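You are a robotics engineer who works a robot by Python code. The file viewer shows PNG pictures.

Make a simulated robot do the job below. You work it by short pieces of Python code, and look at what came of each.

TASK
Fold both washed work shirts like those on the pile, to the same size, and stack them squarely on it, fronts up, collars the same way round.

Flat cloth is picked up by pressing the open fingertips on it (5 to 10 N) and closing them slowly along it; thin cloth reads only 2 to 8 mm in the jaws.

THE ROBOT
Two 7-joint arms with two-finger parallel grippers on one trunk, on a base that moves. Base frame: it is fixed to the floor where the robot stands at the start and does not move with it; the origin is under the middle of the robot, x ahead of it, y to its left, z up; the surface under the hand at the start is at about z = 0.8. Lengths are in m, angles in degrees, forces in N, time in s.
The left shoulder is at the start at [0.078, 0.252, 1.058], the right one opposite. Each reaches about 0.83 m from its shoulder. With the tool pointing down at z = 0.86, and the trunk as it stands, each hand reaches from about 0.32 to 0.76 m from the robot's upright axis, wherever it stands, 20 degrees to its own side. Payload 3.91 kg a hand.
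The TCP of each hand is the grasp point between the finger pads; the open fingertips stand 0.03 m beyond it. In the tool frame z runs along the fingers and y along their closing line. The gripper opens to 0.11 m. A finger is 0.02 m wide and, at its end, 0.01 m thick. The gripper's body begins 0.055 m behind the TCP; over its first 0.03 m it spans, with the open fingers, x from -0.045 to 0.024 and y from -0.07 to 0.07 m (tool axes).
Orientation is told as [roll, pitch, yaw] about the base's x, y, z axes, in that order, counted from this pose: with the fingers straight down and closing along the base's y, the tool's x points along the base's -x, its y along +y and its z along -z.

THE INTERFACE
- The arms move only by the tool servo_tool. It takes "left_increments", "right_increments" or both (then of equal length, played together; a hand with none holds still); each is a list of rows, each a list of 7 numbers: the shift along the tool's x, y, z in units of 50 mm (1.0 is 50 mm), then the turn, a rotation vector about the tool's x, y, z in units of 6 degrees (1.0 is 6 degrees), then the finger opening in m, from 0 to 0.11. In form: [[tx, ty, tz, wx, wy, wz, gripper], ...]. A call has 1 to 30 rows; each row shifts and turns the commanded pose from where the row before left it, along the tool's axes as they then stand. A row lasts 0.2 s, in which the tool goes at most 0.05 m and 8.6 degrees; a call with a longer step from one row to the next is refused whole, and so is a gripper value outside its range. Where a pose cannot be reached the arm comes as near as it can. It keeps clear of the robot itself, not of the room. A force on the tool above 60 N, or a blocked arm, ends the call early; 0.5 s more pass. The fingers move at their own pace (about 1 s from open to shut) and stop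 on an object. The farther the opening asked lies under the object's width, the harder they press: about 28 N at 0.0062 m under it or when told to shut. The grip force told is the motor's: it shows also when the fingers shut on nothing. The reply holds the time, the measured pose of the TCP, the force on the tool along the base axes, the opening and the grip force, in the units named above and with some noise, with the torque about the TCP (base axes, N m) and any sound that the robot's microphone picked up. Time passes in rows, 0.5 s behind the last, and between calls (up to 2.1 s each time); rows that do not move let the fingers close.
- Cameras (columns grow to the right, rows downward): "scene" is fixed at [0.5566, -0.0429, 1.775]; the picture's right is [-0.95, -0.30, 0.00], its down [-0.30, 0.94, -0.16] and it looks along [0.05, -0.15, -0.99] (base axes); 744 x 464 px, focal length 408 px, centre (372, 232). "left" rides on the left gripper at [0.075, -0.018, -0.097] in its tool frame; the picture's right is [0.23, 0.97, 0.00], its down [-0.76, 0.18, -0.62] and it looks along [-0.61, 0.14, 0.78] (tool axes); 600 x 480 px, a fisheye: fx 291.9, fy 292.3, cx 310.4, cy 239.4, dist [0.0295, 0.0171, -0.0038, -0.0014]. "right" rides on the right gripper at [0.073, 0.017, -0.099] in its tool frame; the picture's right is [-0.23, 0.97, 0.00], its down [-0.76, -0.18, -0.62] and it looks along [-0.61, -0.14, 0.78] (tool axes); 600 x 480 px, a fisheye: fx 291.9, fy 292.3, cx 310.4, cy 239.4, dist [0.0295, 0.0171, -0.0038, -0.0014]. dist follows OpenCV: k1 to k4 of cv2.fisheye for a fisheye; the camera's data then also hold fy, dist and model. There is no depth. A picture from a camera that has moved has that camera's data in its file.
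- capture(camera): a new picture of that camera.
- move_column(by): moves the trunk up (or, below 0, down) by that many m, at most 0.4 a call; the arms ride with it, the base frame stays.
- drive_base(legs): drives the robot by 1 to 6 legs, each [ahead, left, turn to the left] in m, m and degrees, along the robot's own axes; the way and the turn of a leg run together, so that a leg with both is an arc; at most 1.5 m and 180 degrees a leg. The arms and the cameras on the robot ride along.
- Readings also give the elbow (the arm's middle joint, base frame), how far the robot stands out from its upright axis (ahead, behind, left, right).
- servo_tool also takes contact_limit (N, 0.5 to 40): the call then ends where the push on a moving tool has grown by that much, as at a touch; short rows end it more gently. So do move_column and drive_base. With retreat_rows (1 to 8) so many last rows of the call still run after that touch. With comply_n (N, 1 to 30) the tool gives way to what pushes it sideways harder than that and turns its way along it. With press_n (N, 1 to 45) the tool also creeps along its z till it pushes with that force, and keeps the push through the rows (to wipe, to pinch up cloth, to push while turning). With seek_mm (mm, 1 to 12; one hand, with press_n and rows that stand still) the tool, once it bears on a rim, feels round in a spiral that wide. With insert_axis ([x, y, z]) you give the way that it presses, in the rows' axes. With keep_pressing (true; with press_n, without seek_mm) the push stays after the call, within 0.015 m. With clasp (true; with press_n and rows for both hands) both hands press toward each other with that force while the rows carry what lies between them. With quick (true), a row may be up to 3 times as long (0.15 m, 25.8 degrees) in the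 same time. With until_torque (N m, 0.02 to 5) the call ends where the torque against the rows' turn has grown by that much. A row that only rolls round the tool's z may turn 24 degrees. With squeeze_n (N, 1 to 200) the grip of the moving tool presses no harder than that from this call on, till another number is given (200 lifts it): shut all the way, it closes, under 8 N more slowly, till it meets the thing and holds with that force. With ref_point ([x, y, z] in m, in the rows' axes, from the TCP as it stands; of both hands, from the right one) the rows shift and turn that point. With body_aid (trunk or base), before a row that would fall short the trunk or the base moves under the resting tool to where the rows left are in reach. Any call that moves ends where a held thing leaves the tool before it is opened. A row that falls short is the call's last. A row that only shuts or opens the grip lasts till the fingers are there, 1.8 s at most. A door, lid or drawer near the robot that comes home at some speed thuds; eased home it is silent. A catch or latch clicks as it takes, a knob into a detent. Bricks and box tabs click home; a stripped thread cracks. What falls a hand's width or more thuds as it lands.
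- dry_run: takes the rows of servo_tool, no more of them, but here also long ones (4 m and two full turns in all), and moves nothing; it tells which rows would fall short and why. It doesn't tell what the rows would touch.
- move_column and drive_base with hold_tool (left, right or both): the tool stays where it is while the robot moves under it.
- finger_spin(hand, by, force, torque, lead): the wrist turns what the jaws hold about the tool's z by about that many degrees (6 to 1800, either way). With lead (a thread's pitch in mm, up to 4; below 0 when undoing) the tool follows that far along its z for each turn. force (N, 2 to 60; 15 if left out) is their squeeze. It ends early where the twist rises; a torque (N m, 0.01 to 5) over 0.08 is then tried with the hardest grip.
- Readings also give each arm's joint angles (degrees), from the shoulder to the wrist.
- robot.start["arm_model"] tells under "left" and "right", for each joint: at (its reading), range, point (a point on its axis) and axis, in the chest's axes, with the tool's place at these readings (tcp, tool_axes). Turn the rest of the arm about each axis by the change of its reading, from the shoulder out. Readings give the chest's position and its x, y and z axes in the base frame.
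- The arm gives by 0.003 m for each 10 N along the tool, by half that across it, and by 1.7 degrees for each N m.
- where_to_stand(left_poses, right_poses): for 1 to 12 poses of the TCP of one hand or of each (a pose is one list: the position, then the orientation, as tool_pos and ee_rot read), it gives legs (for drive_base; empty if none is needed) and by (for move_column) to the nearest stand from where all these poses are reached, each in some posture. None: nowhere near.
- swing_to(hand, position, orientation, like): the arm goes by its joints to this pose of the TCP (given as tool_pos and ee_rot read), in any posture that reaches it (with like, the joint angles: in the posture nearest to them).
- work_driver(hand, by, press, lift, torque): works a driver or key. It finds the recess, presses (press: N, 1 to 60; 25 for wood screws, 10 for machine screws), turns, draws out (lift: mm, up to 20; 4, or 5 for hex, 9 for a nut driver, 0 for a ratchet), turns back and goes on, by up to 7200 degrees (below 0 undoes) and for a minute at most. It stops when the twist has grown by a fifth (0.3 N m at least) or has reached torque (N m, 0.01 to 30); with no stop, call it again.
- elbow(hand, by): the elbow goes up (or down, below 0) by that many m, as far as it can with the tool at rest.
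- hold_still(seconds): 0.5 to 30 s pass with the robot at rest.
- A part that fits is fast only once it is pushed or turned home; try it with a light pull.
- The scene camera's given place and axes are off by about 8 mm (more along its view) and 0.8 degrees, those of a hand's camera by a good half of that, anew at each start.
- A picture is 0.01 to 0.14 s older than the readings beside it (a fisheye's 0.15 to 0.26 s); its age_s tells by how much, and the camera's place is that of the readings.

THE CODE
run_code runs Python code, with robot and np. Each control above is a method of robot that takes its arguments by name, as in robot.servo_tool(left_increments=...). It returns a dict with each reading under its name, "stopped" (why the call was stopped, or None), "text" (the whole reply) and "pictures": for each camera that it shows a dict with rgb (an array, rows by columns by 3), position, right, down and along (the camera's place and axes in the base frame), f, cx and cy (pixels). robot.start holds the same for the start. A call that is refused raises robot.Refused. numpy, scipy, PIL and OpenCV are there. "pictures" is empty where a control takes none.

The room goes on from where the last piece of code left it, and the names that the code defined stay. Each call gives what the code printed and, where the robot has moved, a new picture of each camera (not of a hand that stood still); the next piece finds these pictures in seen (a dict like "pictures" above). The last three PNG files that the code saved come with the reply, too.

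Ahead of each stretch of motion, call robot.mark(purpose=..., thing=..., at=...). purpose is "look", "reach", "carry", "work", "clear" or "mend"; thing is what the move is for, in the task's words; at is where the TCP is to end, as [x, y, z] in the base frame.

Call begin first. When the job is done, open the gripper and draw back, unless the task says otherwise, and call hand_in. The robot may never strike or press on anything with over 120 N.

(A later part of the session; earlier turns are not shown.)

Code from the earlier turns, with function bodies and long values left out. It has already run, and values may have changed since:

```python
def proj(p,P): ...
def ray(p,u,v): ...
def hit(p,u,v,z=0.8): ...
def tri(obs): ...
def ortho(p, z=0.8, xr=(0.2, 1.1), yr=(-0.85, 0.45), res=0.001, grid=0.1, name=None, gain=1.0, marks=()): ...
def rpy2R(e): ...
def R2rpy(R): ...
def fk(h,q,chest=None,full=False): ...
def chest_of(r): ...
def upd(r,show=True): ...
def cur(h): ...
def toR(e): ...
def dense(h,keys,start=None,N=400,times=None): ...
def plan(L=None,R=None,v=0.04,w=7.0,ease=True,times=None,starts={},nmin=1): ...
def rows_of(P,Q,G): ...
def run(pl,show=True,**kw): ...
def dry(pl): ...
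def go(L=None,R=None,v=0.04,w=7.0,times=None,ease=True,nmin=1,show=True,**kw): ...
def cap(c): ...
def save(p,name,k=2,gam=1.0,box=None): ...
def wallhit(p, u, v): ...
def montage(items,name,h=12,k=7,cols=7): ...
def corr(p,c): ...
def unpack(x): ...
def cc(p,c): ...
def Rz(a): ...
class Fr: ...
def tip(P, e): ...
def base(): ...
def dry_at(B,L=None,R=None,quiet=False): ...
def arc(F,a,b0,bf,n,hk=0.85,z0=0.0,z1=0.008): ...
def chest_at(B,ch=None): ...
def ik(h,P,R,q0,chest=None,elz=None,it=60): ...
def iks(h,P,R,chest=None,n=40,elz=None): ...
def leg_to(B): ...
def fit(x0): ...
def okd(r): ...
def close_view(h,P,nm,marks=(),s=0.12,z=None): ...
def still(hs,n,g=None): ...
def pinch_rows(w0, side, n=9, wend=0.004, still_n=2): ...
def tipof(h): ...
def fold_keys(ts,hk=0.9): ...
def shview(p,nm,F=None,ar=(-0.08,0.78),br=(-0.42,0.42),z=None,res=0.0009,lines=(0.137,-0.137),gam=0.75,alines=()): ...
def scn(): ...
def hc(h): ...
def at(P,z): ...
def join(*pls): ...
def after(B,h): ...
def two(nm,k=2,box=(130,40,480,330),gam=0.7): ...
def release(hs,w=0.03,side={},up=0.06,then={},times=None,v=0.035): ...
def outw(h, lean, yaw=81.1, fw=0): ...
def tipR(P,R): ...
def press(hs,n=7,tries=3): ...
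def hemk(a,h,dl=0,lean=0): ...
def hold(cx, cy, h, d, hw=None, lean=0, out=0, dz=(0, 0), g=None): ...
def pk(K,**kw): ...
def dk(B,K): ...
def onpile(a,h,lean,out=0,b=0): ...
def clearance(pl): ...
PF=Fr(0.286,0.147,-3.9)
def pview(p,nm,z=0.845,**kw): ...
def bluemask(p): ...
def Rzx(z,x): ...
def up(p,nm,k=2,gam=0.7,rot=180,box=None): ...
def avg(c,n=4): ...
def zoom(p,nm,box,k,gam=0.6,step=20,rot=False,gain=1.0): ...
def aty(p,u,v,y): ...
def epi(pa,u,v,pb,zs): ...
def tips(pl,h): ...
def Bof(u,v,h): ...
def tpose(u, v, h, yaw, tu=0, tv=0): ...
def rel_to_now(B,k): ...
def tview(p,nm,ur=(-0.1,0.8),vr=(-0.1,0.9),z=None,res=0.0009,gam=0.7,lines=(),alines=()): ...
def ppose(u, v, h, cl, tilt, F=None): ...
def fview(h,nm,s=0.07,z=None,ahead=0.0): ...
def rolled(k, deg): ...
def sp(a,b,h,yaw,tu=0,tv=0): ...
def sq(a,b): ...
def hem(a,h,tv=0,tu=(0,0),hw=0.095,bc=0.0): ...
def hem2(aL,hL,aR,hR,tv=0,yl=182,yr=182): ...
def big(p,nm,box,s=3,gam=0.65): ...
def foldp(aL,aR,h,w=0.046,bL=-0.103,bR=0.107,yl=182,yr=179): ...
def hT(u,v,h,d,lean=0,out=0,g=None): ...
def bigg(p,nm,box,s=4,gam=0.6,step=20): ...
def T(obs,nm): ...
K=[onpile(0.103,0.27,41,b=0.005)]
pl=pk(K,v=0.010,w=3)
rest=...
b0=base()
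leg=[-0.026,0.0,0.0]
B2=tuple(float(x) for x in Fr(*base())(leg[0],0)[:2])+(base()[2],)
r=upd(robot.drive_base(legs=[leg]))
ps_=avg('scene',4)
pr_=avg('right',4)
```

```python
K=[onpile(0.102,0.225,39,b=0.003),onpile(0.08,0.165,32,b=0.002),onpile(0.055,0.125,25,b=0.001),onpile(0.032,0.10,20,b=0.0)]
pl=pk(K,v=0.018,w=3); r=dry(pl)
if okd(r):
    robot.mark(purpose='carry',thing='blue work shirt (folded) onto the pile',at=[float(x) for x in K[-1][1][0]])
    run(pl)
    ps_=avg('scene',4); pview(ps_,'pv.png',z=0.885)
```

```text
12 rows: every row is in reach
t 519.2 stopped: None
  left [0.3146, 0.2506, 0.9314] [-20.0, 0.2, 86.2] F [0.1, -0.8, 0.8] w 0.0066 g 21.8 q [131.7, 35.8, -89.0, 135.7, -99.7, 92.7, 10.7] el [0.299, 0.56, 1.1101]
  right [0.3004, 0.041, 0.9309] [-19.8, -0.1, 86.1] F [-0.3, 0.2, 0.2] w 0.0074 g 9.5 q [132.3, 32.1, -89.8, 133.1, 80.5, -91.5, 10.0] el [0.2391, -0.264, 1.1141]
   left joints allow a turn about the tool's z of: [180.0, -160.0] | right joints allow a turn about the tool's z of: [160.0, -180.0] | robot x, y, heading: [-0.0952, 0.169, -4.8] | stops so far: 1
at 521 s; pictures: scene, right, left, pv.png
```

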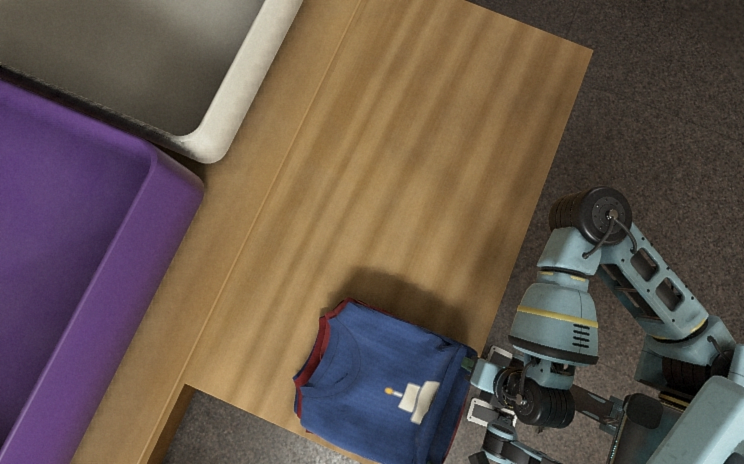

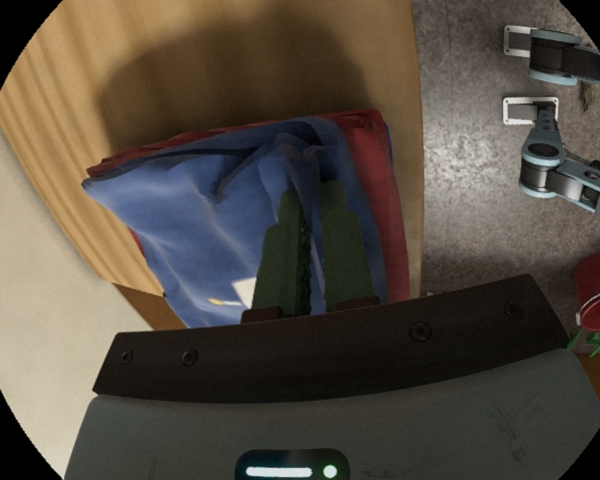

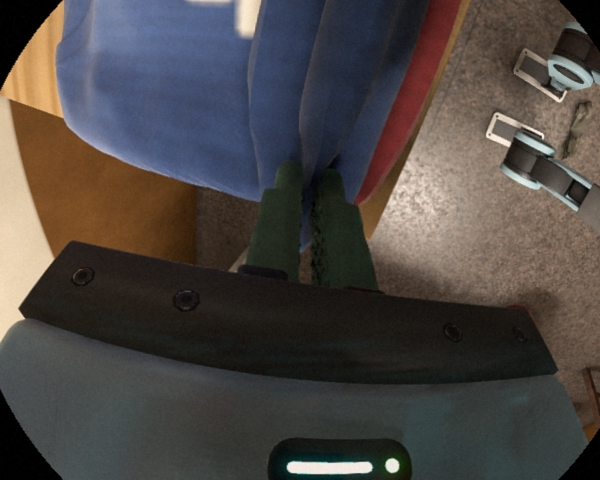

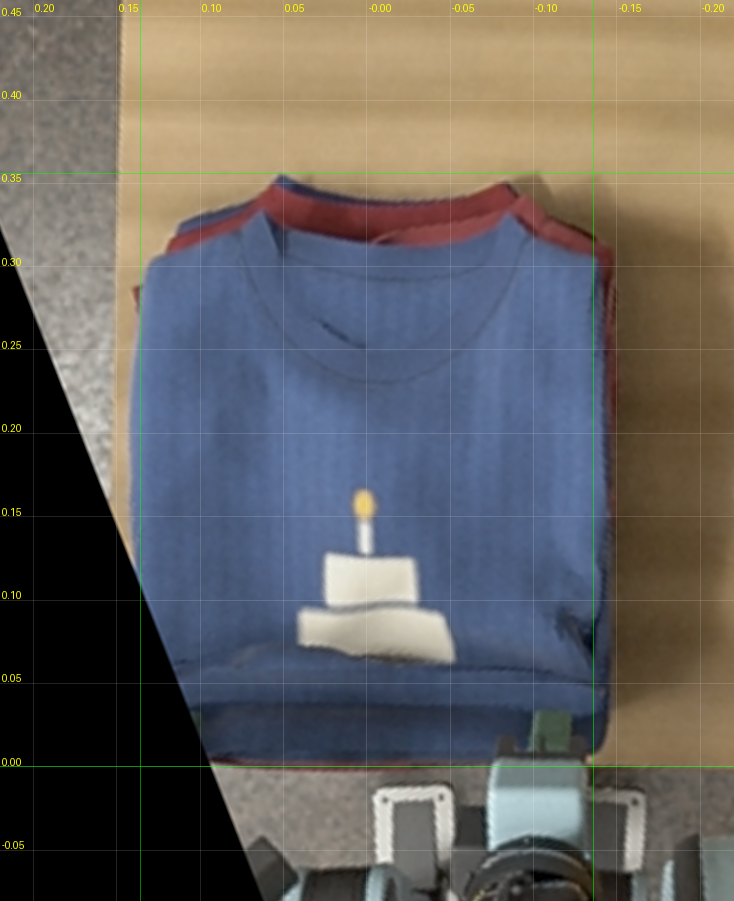

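```python
pl_=avg('left',6); pr_=avg('right',6); ps_=avg('scene',6)
bigg(pr_,'r.png',(60,90,440,330),3); bigg(pl_,'l.png',(30,0,480,260),3)
up=[onpile(0.05,0.13,25),onpile(0.08,0.17,32),onpile(0.11,0.23,39),onpile(0.16,0.29,43),onpile(0.23,0.345,44),onpile(0.30,0.39,44),onpile(0.36,0.41,44)]
dk(base(),up+[onpile(0.368,0.355,44),onpile(0.345,0.334,44)])
print(clearance(pk(up)))
```

```text
[-0.0952, 0.169, -4.8] ['every row is in reach']
0.09
at 531 s; pictures: scene, r.png, l.png
```

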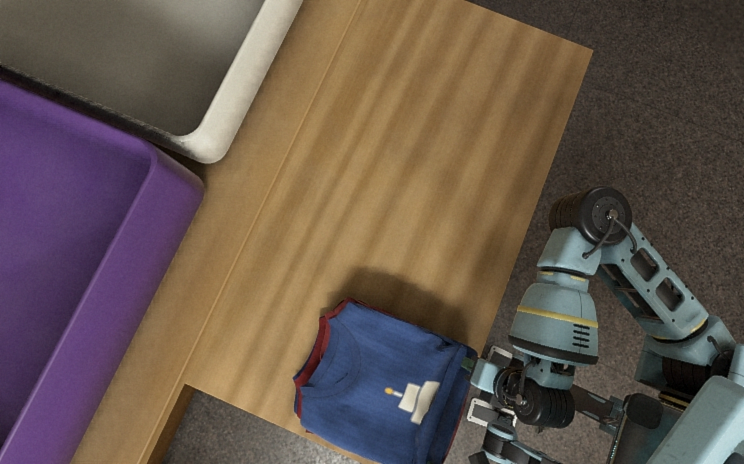

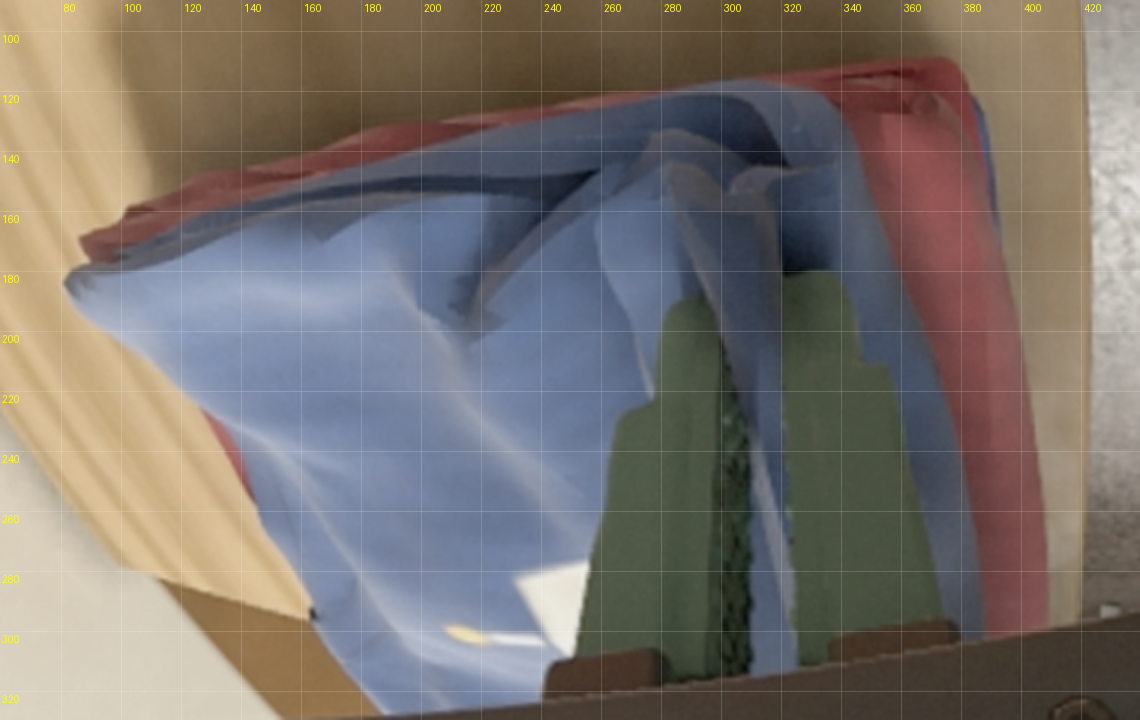

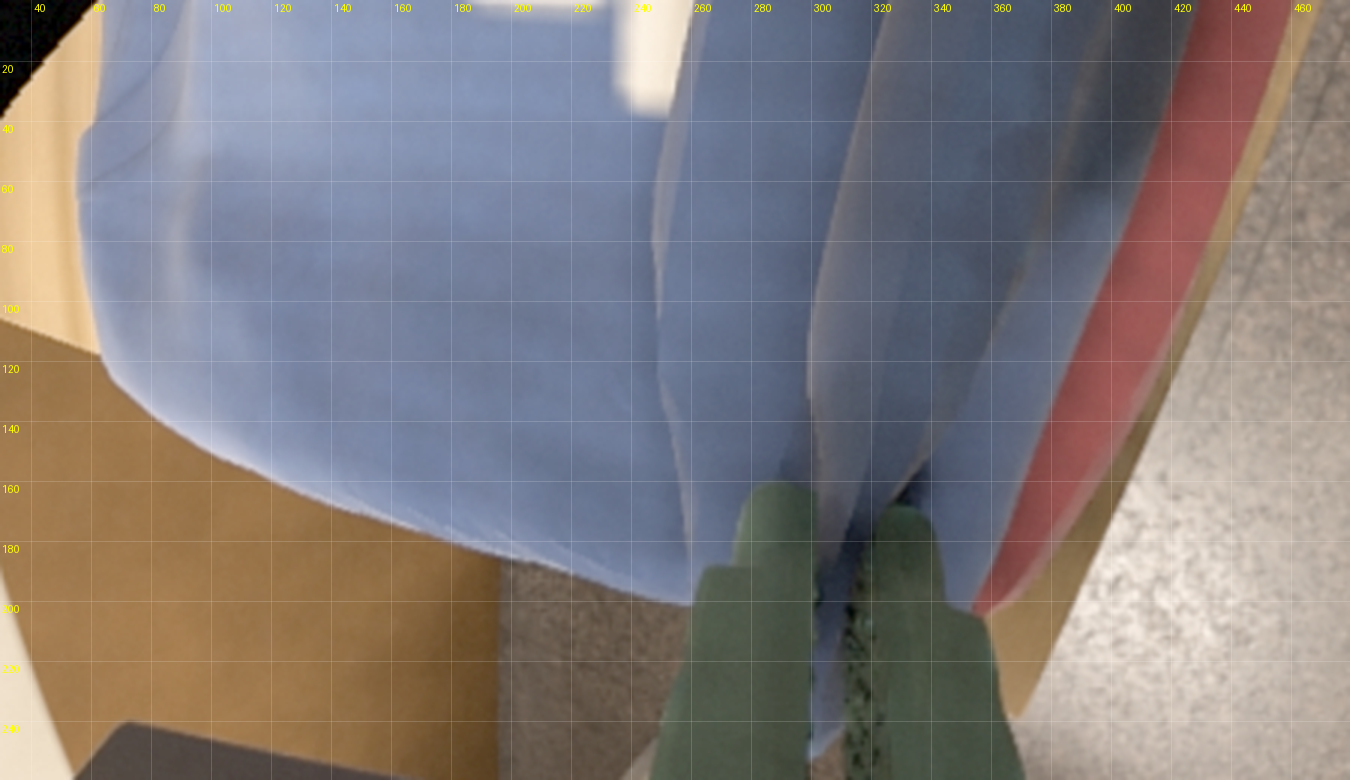

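```python
pl=pk(up,v=0.028,w=4); r=dry(pl)
if okd(r):
    robot.mark(purpose='mend',thing='blue work shirt (lift to lay it square again)',at=[float(x) for x in up[-1][1][0]])
    run(pl)
    pl_=avg('left',5); pr_=avg('right',5); ps_=avg('scene',5)
    pview(ps_,'pv.png',z=0.868); bigg(pr_,'r.png',(400,30,600,290),4); bigg(pl_,'l.png',(400,0,600,240),4)
```

```text
18 rows: every row is in reach
t 538.1 stopped: None
  left [0.6307, 0.2276, 1.2321] [-44.1, -0.3, 86.0] F [-0.7, -1.0, -0.1] w 0.0064 g 22.4 q [150.1, 9.7, -81.9, 47.5, -106.0, 83.6, -52.0] el [0.296, 0.4159, 1.221]
  right [0.6159, 0.0193, 1.235] [-44.0, 0.0, 86.1] F [-0.7, 0.7, -0.8] w 0.0074 g 9.6 q [150.0, 4.6, -80.3, 41.5, 73.6, -82.9, -54.2] el [0.2518, -0.1102, 1.2219]
   left joints allow a turn about the tool's z of: [120.0, -230.0] | right joints allow a turn about the tool's z of: [230.0, -120.0] | robot x, y, heading: [-0.0952, 0.1691, -4.8] | stops so far: 1
at 541 s; pictures: scene, right, left, pv.png, r.png, l.png
```

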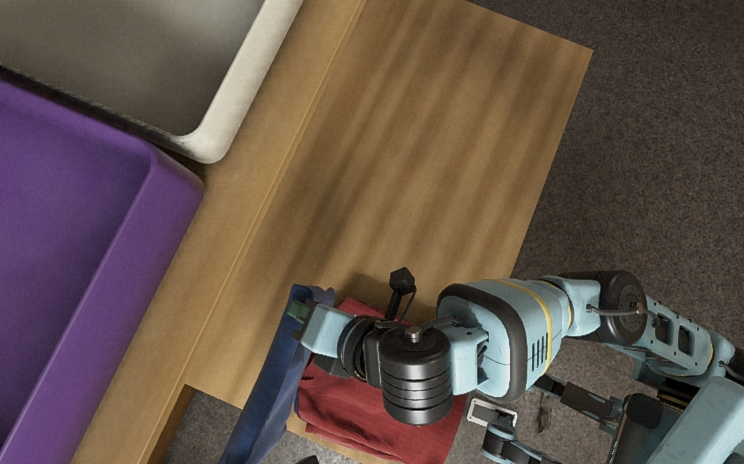

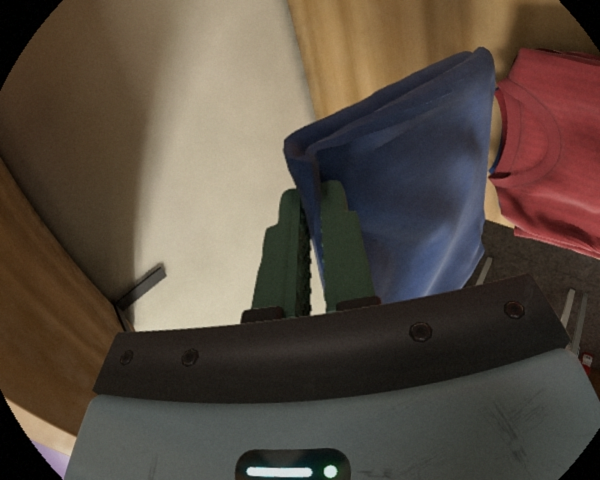

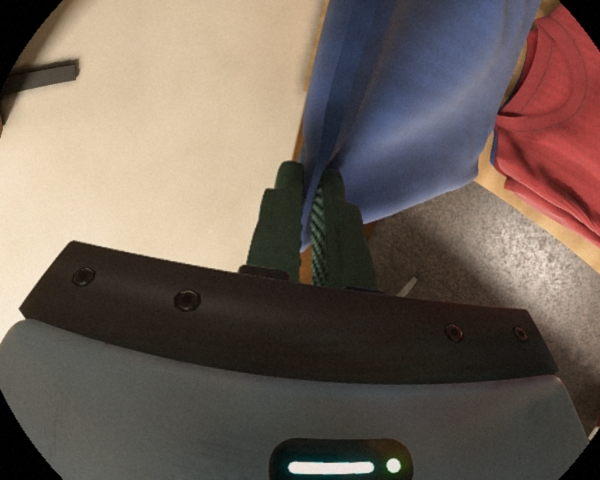

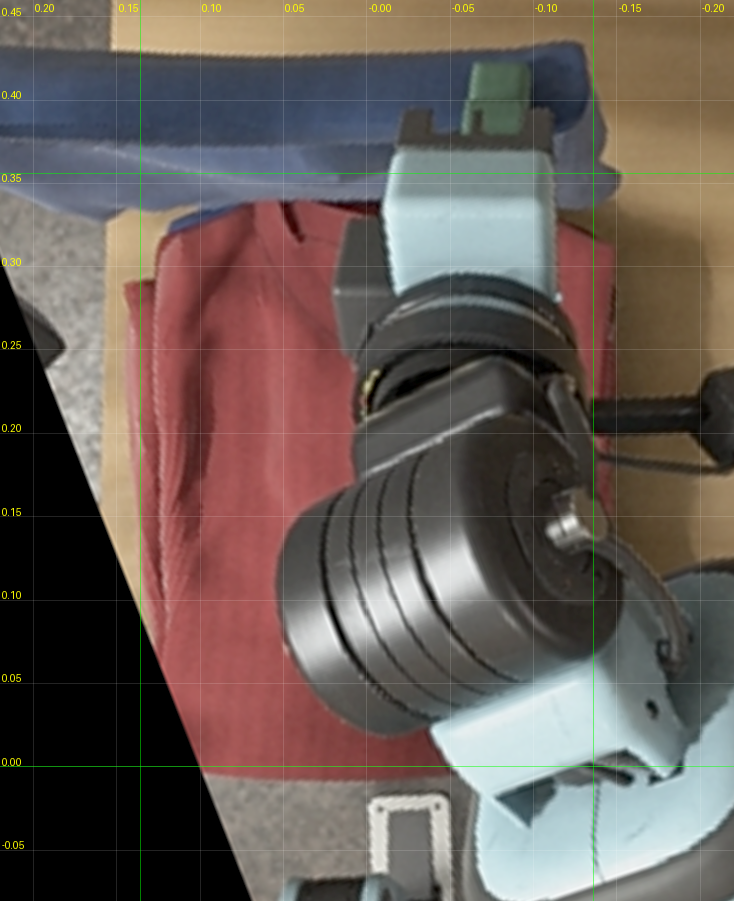

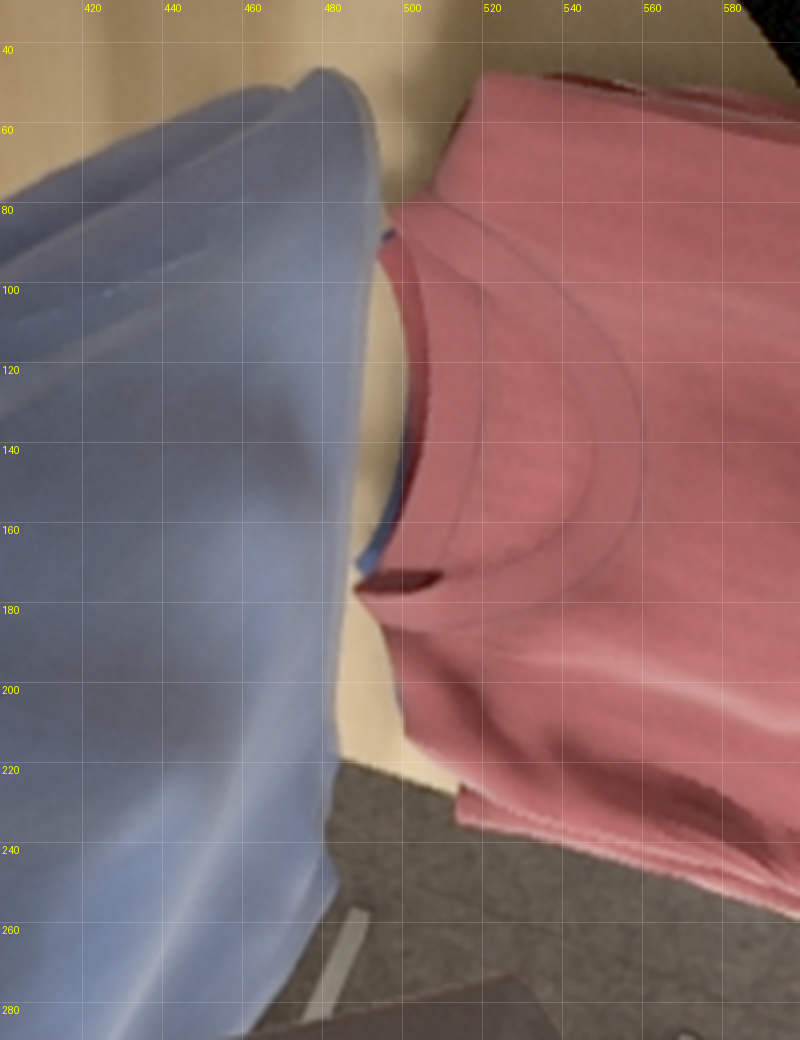

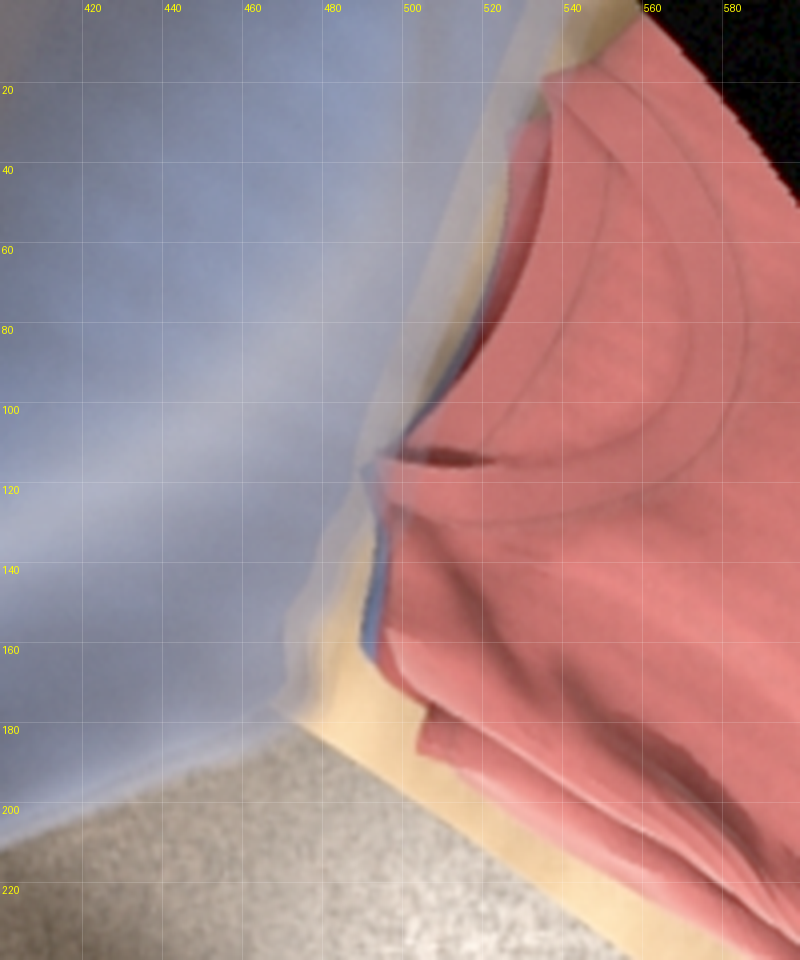

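```python
K=[onpile(0.358,0.365,44,b=0.002),onpile(0.335,0.337,44,b=0.002),onpile(0.295,0.324,44,b=0.002),onpile(0.25,0.308,44,b=0.003),onpile(0.20,0.278,43,b=0.003),onpile(0.15,0.235,40,b=0.003),onpile(0.105,0.195,35,b=0.003)]
dk(base(),K+[onpile(0.07,0.185,33),onpile(0.05,0.175,30),onpile(0.03,0.13,25),onpile(0.015,0.11,22)])
pl=pk(K,v=0.018,w=3); r=dry(pl)
if okd(r):
    robot.mark(purpose='mend',thing='blue work shirt (lay it square on the pile)',at=[float(x) for x in K[-1][1][0]])
    run(pl)
    ps_=avg('scene',4); pview(ps_,'pv.png',z=0.872)
    pr_=avg('right',4); bigg(pr_,'r.png',(160,30,500,300),3)
```

```text
[-0.0952, 0.1691, -4.8] ['every row is in reach']
21 rows: every row is in reach
t 545.2 stopped: None
  left [0.3811, 0.2485, 1.0223] [-35.1, 0.1, 86.3] F [-0.2, -0.6, 0.2] w 0.0064 g 22.4 q [139.8, 36.2, -85.0, 128.4, -104.5, 95.1, 2.0] el [0.288, 0.5631, 1.1511]
  right [0.3669, 0.0388, 1.0201] [-35.1, 0.2, 86.0] F [0.1, 0.4, -0.3] w 0.0074 g 9.6 q [140.2, 31.5, -86.1, 125.7, 75.1, -94.0, 2.3] el [0.23, -0.2601, 1.1559]
   left joints allow a turn about the tool's z of: [170.0, -170.0] | right joints allow a turn about the tool's z of: [170.0, -170.0] | robot x, y, heading: [-0.0952, 0.169, -4.8] | stops so far: 1
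at 549 s; pictures: scene, right, left, pv.png, r.png
```

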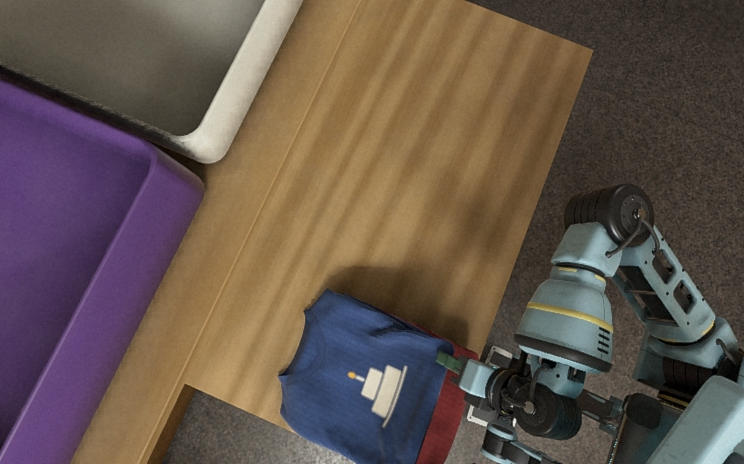

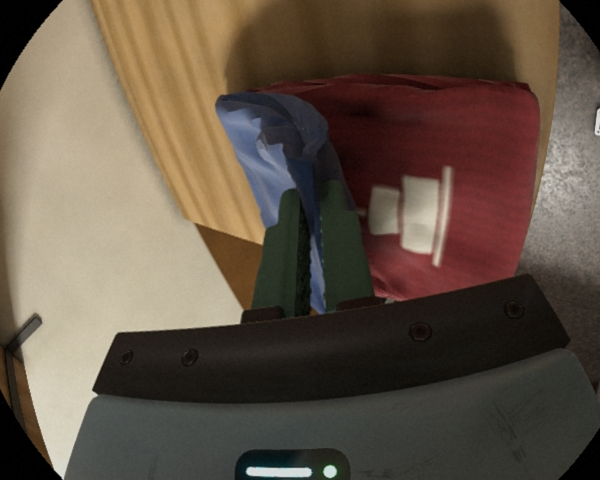

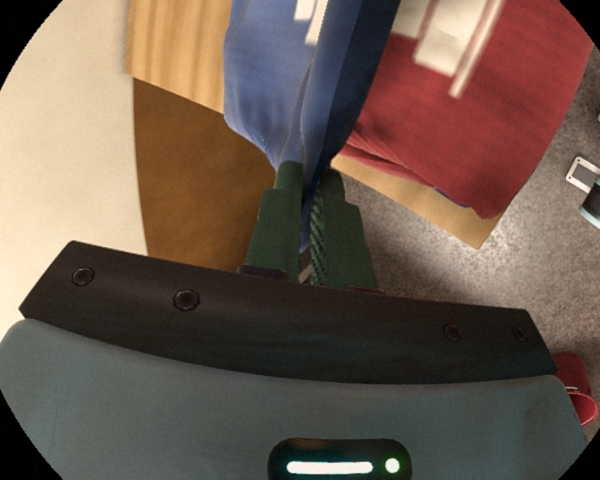

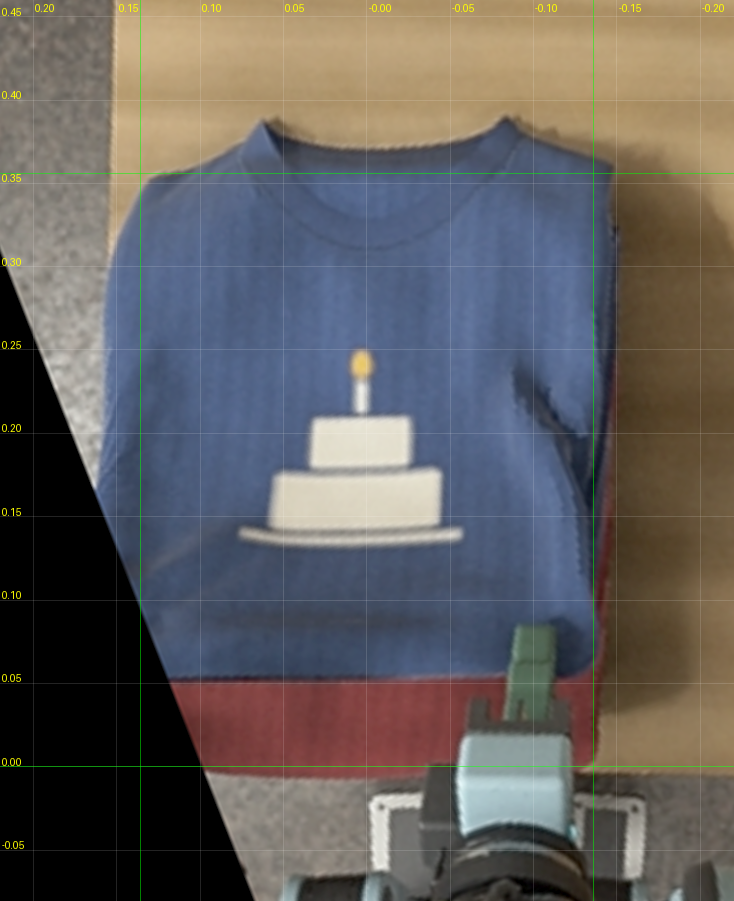

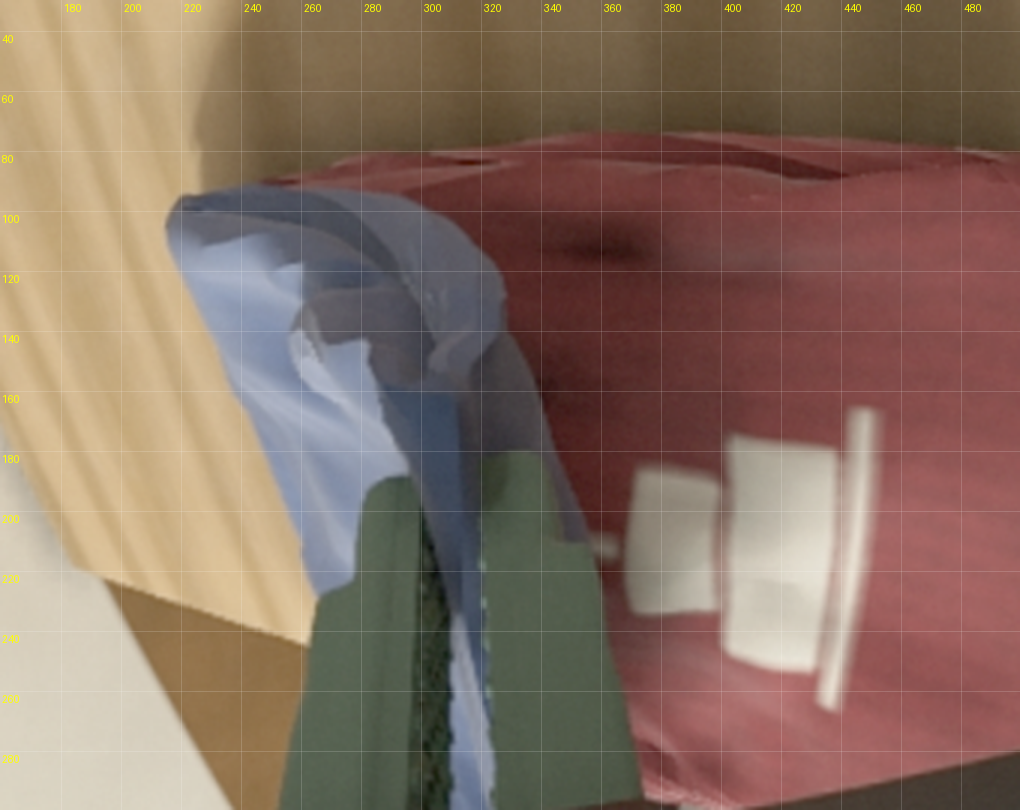

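```python
K=[onpile(0.072,0.175,32,b=0.002),onpile(0.045,0.158,29,b=0.001)]
pl=pk(K,v=0.010,w=3); r=dry(pl)
if okd(r):
    robot.mark(purpose='mend',thing='blue work shirt (lay it square on the pile)',at=[float(x) for x in K[-1][1][0]])
    run(pl)
    ps_=avg('scene',4); pview(ps_,'pv.png',z=0.885)
    pr_=avg('right',4); bigg(pr_,'r.png',(100,50,460,320),3)
```

```text
8 rows: every row is in reach
t 553.6 stopped: None
  left [0.3226, 0.2509, 0.986] [-29.0, 0.1, 85.9] F [0.3, -0.4, 0.4] w 0.0066 g 22.2 q [137.8, 35.7, -85.2, 137.1, -99.7, 96.1, 11.2] el [0.2917, 0.5601, 1.1419]
  right [0.3101, 0.0412, 0.9867] [-29.0, 0.0, 86.1] F [0.4, 0.4, -0.3] w 0.0074 g 10.3 q [137.6, 31.6, -85.4, 134.2, 79.7, -95.8, 10.7] el [0.234, -0.2609, 1.1442]
   left joints allow a turn about the tool's z of: [180.0, -160.0] | right joints allow a turn about the tool's z of: [160.0, -180.0] | robot x, y, heading: [-0.0952, 0.169, -4.8] | stops so far: 1
at 557 s; pictures: scene, right, left, pv.png, r.png
```

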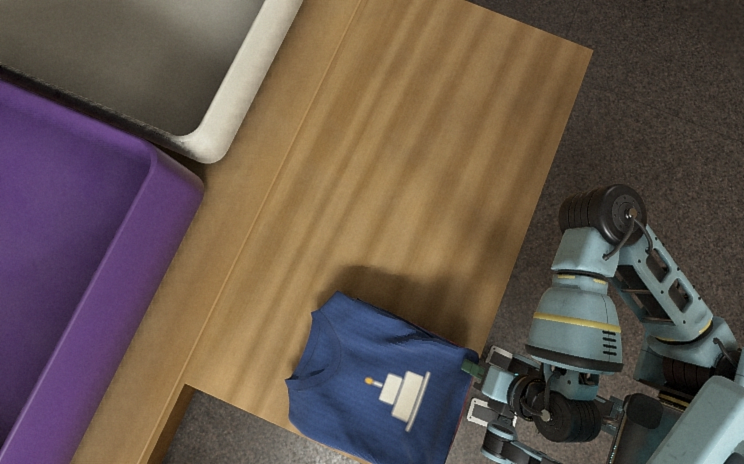

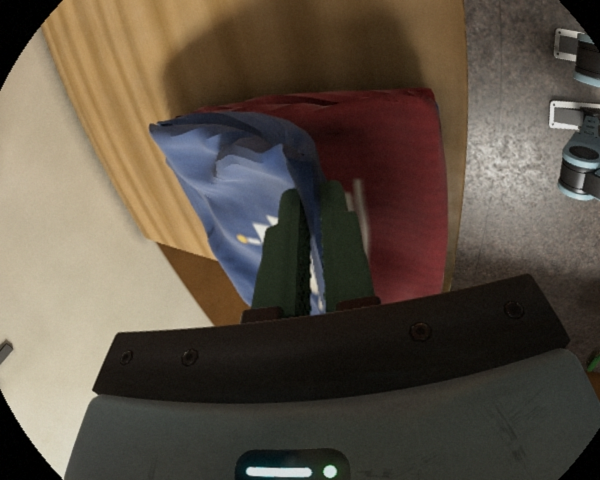

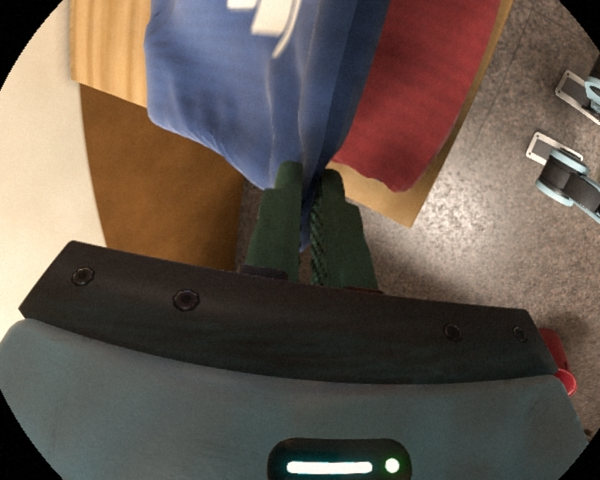

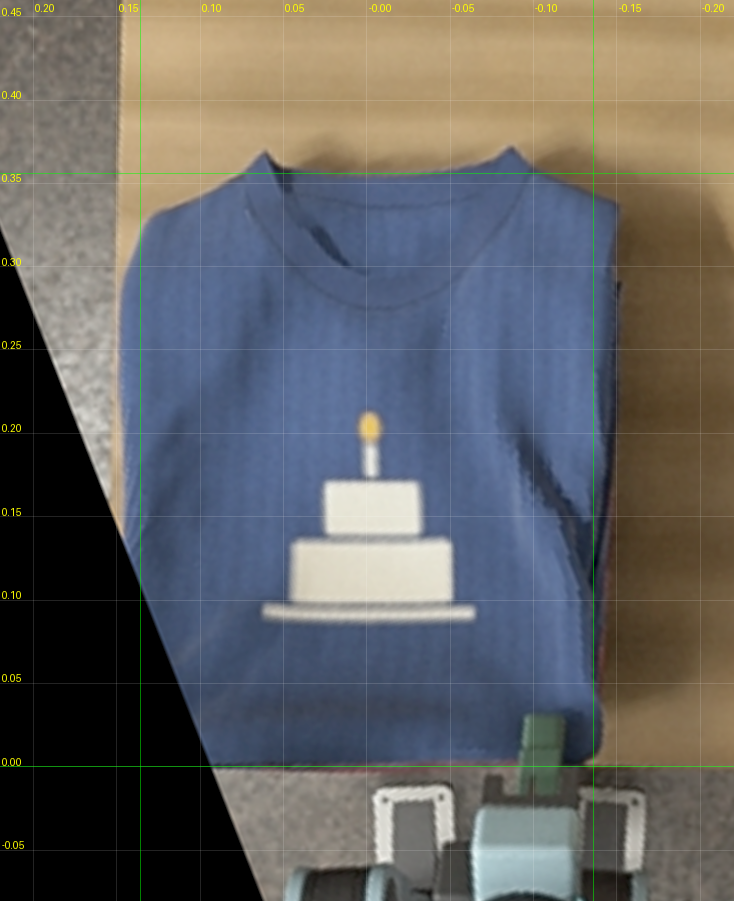

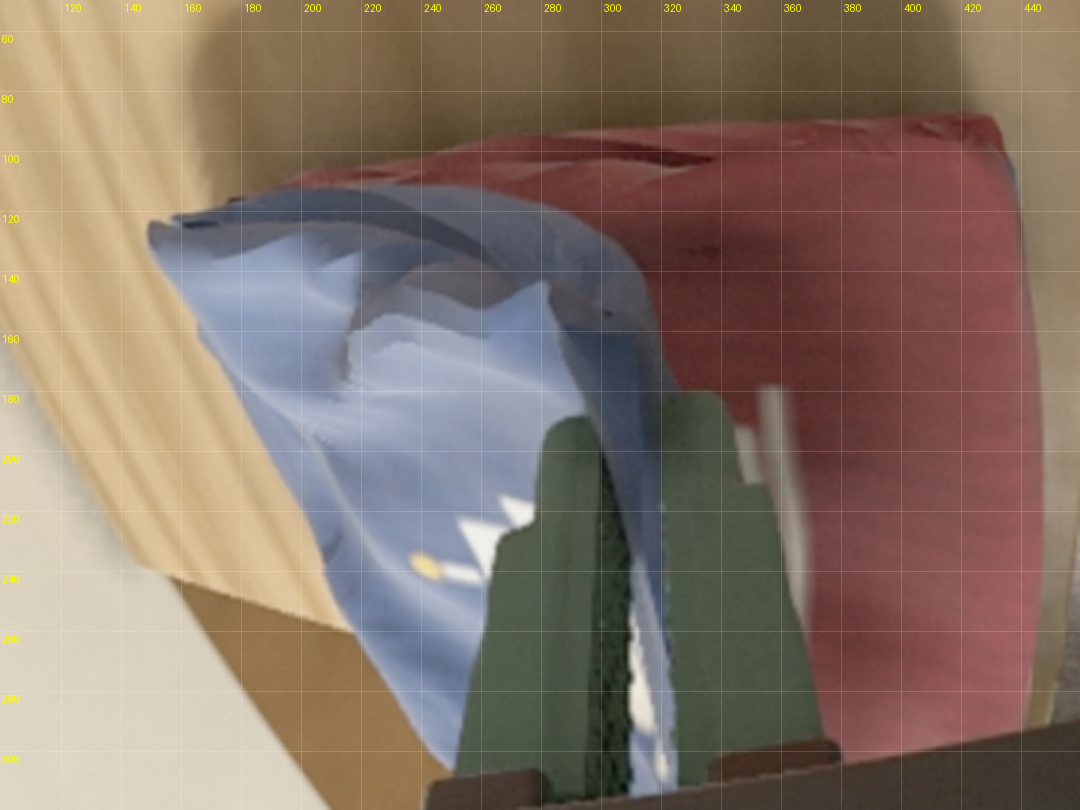

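```python
print('red plate R',PF.inv(hit(pr_,357,179,0.866)).round(3),'red corner',PF.inv(hit(pr_,431,89,0.855)).round(3))
K=[onpile(0.026,0.14,27,b=0.001),onpile(0.016,0.112,25,b=0.001)]
pl=pk(K,v=0.010,w=3); r=dry(pl)
if okd(r):
    robot.mark(purpose='mend',thing='blue work shirt (lay it square on the pile)',at=[float(x) for x in K[-1][1][0]])
    run(pl)
    ps_=avg('scene',4); pview(ps_,'pv.png',z=0.89)
    pr_=avg('right',4); bigg(pr_,'r.png',(60,70,440,320),3)
```

```text
red plate R [ 0.065 -0.064  0.866] red corner [ 0.002 -0.135  0.855]
7 rows: every row is in reach
t 561.9 stopped: None
  left [0.2967, 0.2523, 0.9416] [-24.9, 0.0, 86.1] F [-0.1, -0.5, 0.3] w 0.0066 g 22.1 q [133.3, 34.8, -88.3, 141.2, -101.9, 95.4, 16.5] el [0.2999, 0.555, 1.119]
  right [0.2819, 0.0421, 0.9403] [-25.0, -0.1, 86.1] F [0.4, 0.3, -0.4] w 0.0074 g 10.1 q [133.8, 31.1, -89.2, 138.9, 77.6, -94.1, 16.4] el [0.241, -0.2591, 1.1231]
   left joints allow a turn about the tool's z of: [190.0, -160.0] | right joints allow a turn about the tool's z of: [160.0, -190.0] | robot x, y, heading: [-0.0952, 0.169, -4.8] | stops so far: 1
at 565 s; pictures: scene, right, left, pv.png, r.png
```

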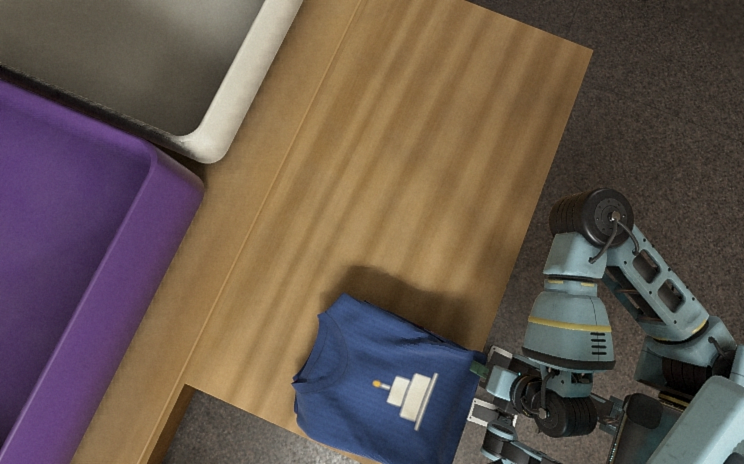

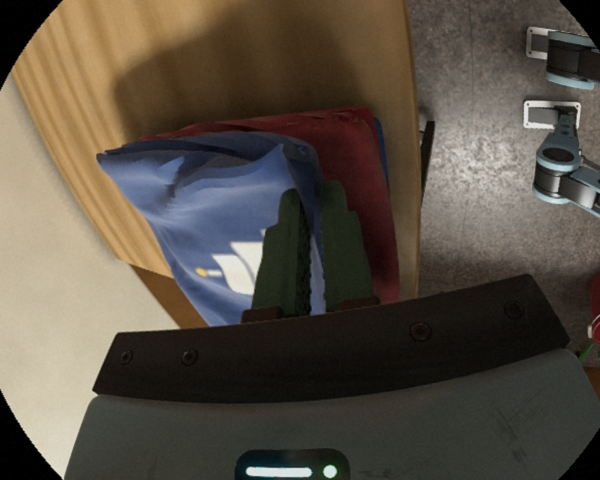

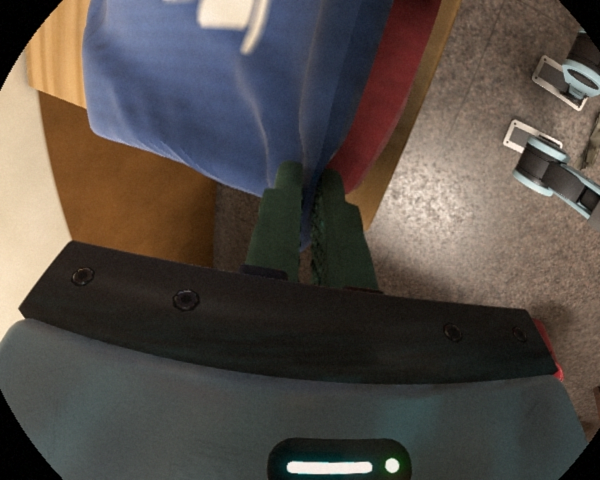

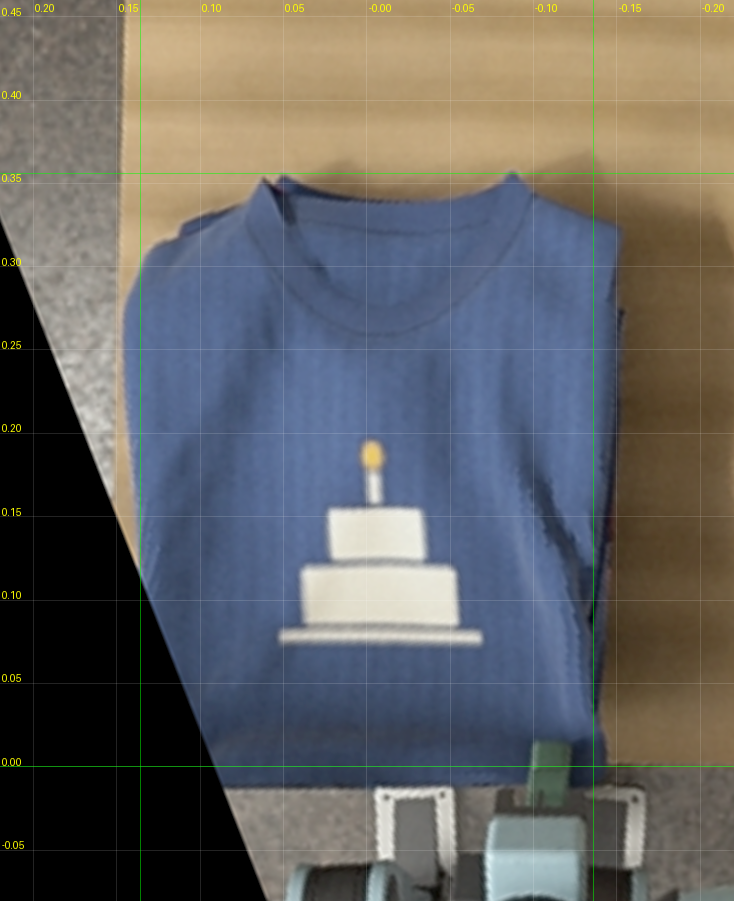

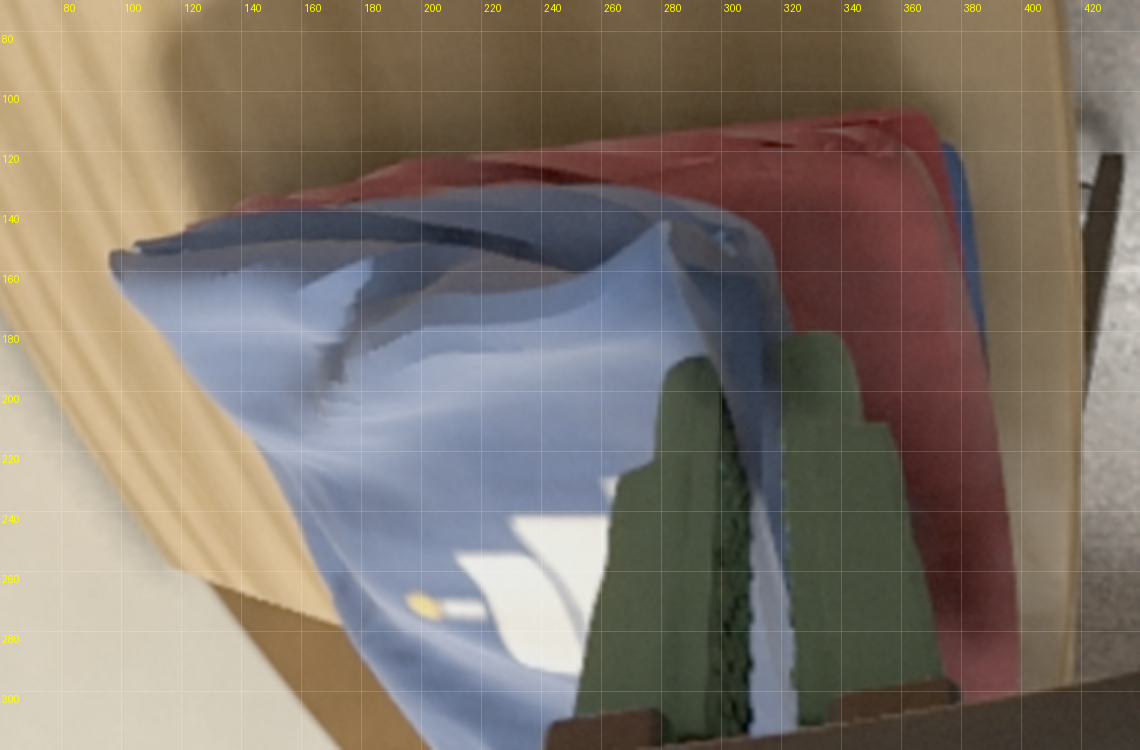

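```python
pr_=avg('right',8); ps_=avg('scene',8); pl_=avg('left',6)
for nm,P in [('red sh R',(0.3116,-0.1435,0.866)),('red sh R low',(0.3116,-0.1435,0.85)),('pile sh R',(0.325,-0.136,0.83)),('red tip R',(0.345,-0.095,0.86))]:
    print(nm,proj(pr_,PF(*P)).round(1),proj(ps_,PF(*P)).round(1))
bigg(pr_,'r.png',(80,100,230,200),8,step=10); bigg(ps_,'s.png',(280,280,400,450),6,step=10)
```

```text
red sh R [106.6 148.8] [347.  297.8]
red sh R low [116.5 142.6] [347.4 297.8]
pile sh R [126.5 141.9] [341.2 298.6]
red tip R [117.2 180.5] [324.9 312.8]
at 576 s; pictures: r.png, s.png
```

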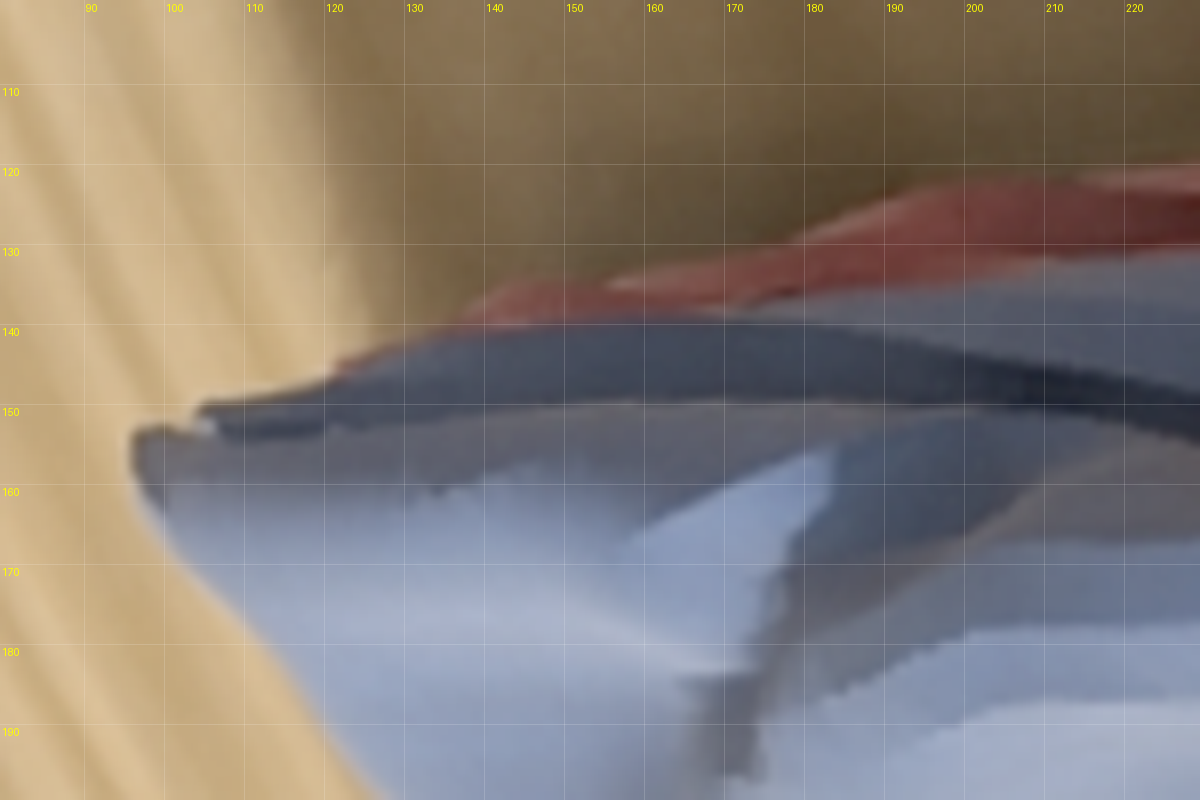

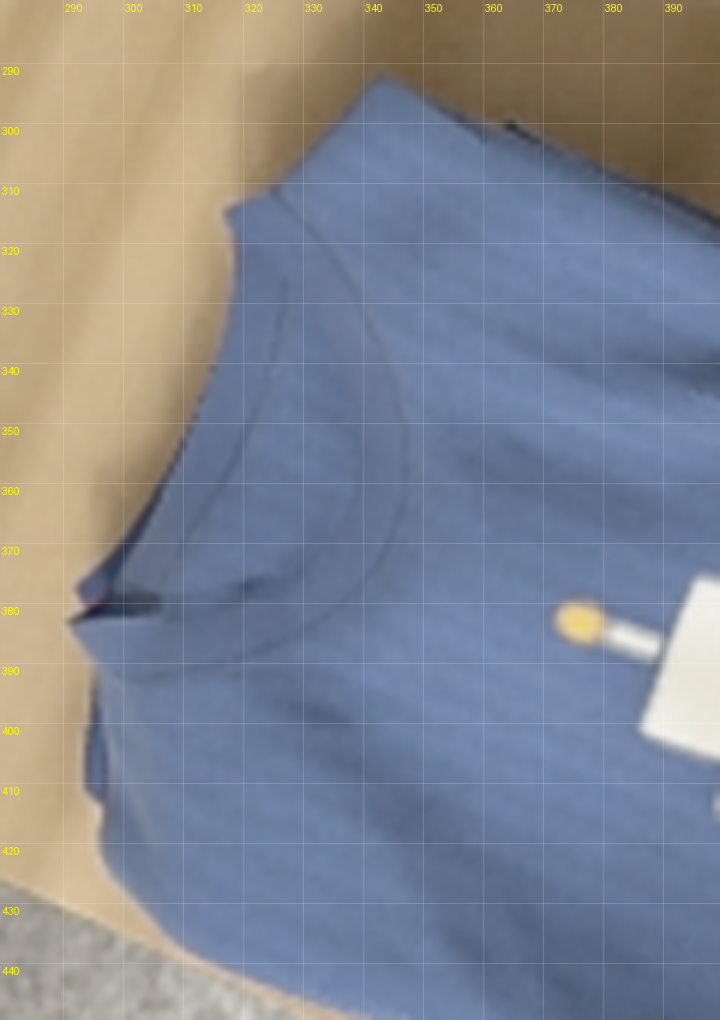

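```python
K=[onpile(0.016,0.102,25,b=0.001)]
robot.mark(purpose='carry',thing='blue work shirt (set the fold end down)',at=[float(x) for x in K[-1][1][0]])
run(pk(K,v=0.01),show=False)
endL=hold(*PF(0.02,0.0)[:2],0.22,PF.th+90,hw=0.19,lean=15,g=0.06)
pl=release(['left','right'],0.044,{'left':1,'right':1},up=0.055,then={'left':[endL[0]],'right':[endL[1]]},v=0.03)
r=dry(pl)
if okd(r):
    robot.mark(purpose='clear',thing='blue work shirt',at=[float(x) for x in endL[1][0]])
    run(pl)
    ps_=avg('scene',5); pview(ps_,'pv.png',z=0.888)
    pr_=avg('right',4); bigg(pr_,'r.png',(100,100,520,340),3)
```

```text
11 rows: left hand would fall short: row 3 (row 3: joint 4 at its end (1 is at the shoulder); short by 0.007 m and 0.0 degrees; another posture of the arm reaches the last pose; with body_aid the robot looks for a place from which the rows are in reach)
at 578 s; pictures: scene, right, left
```

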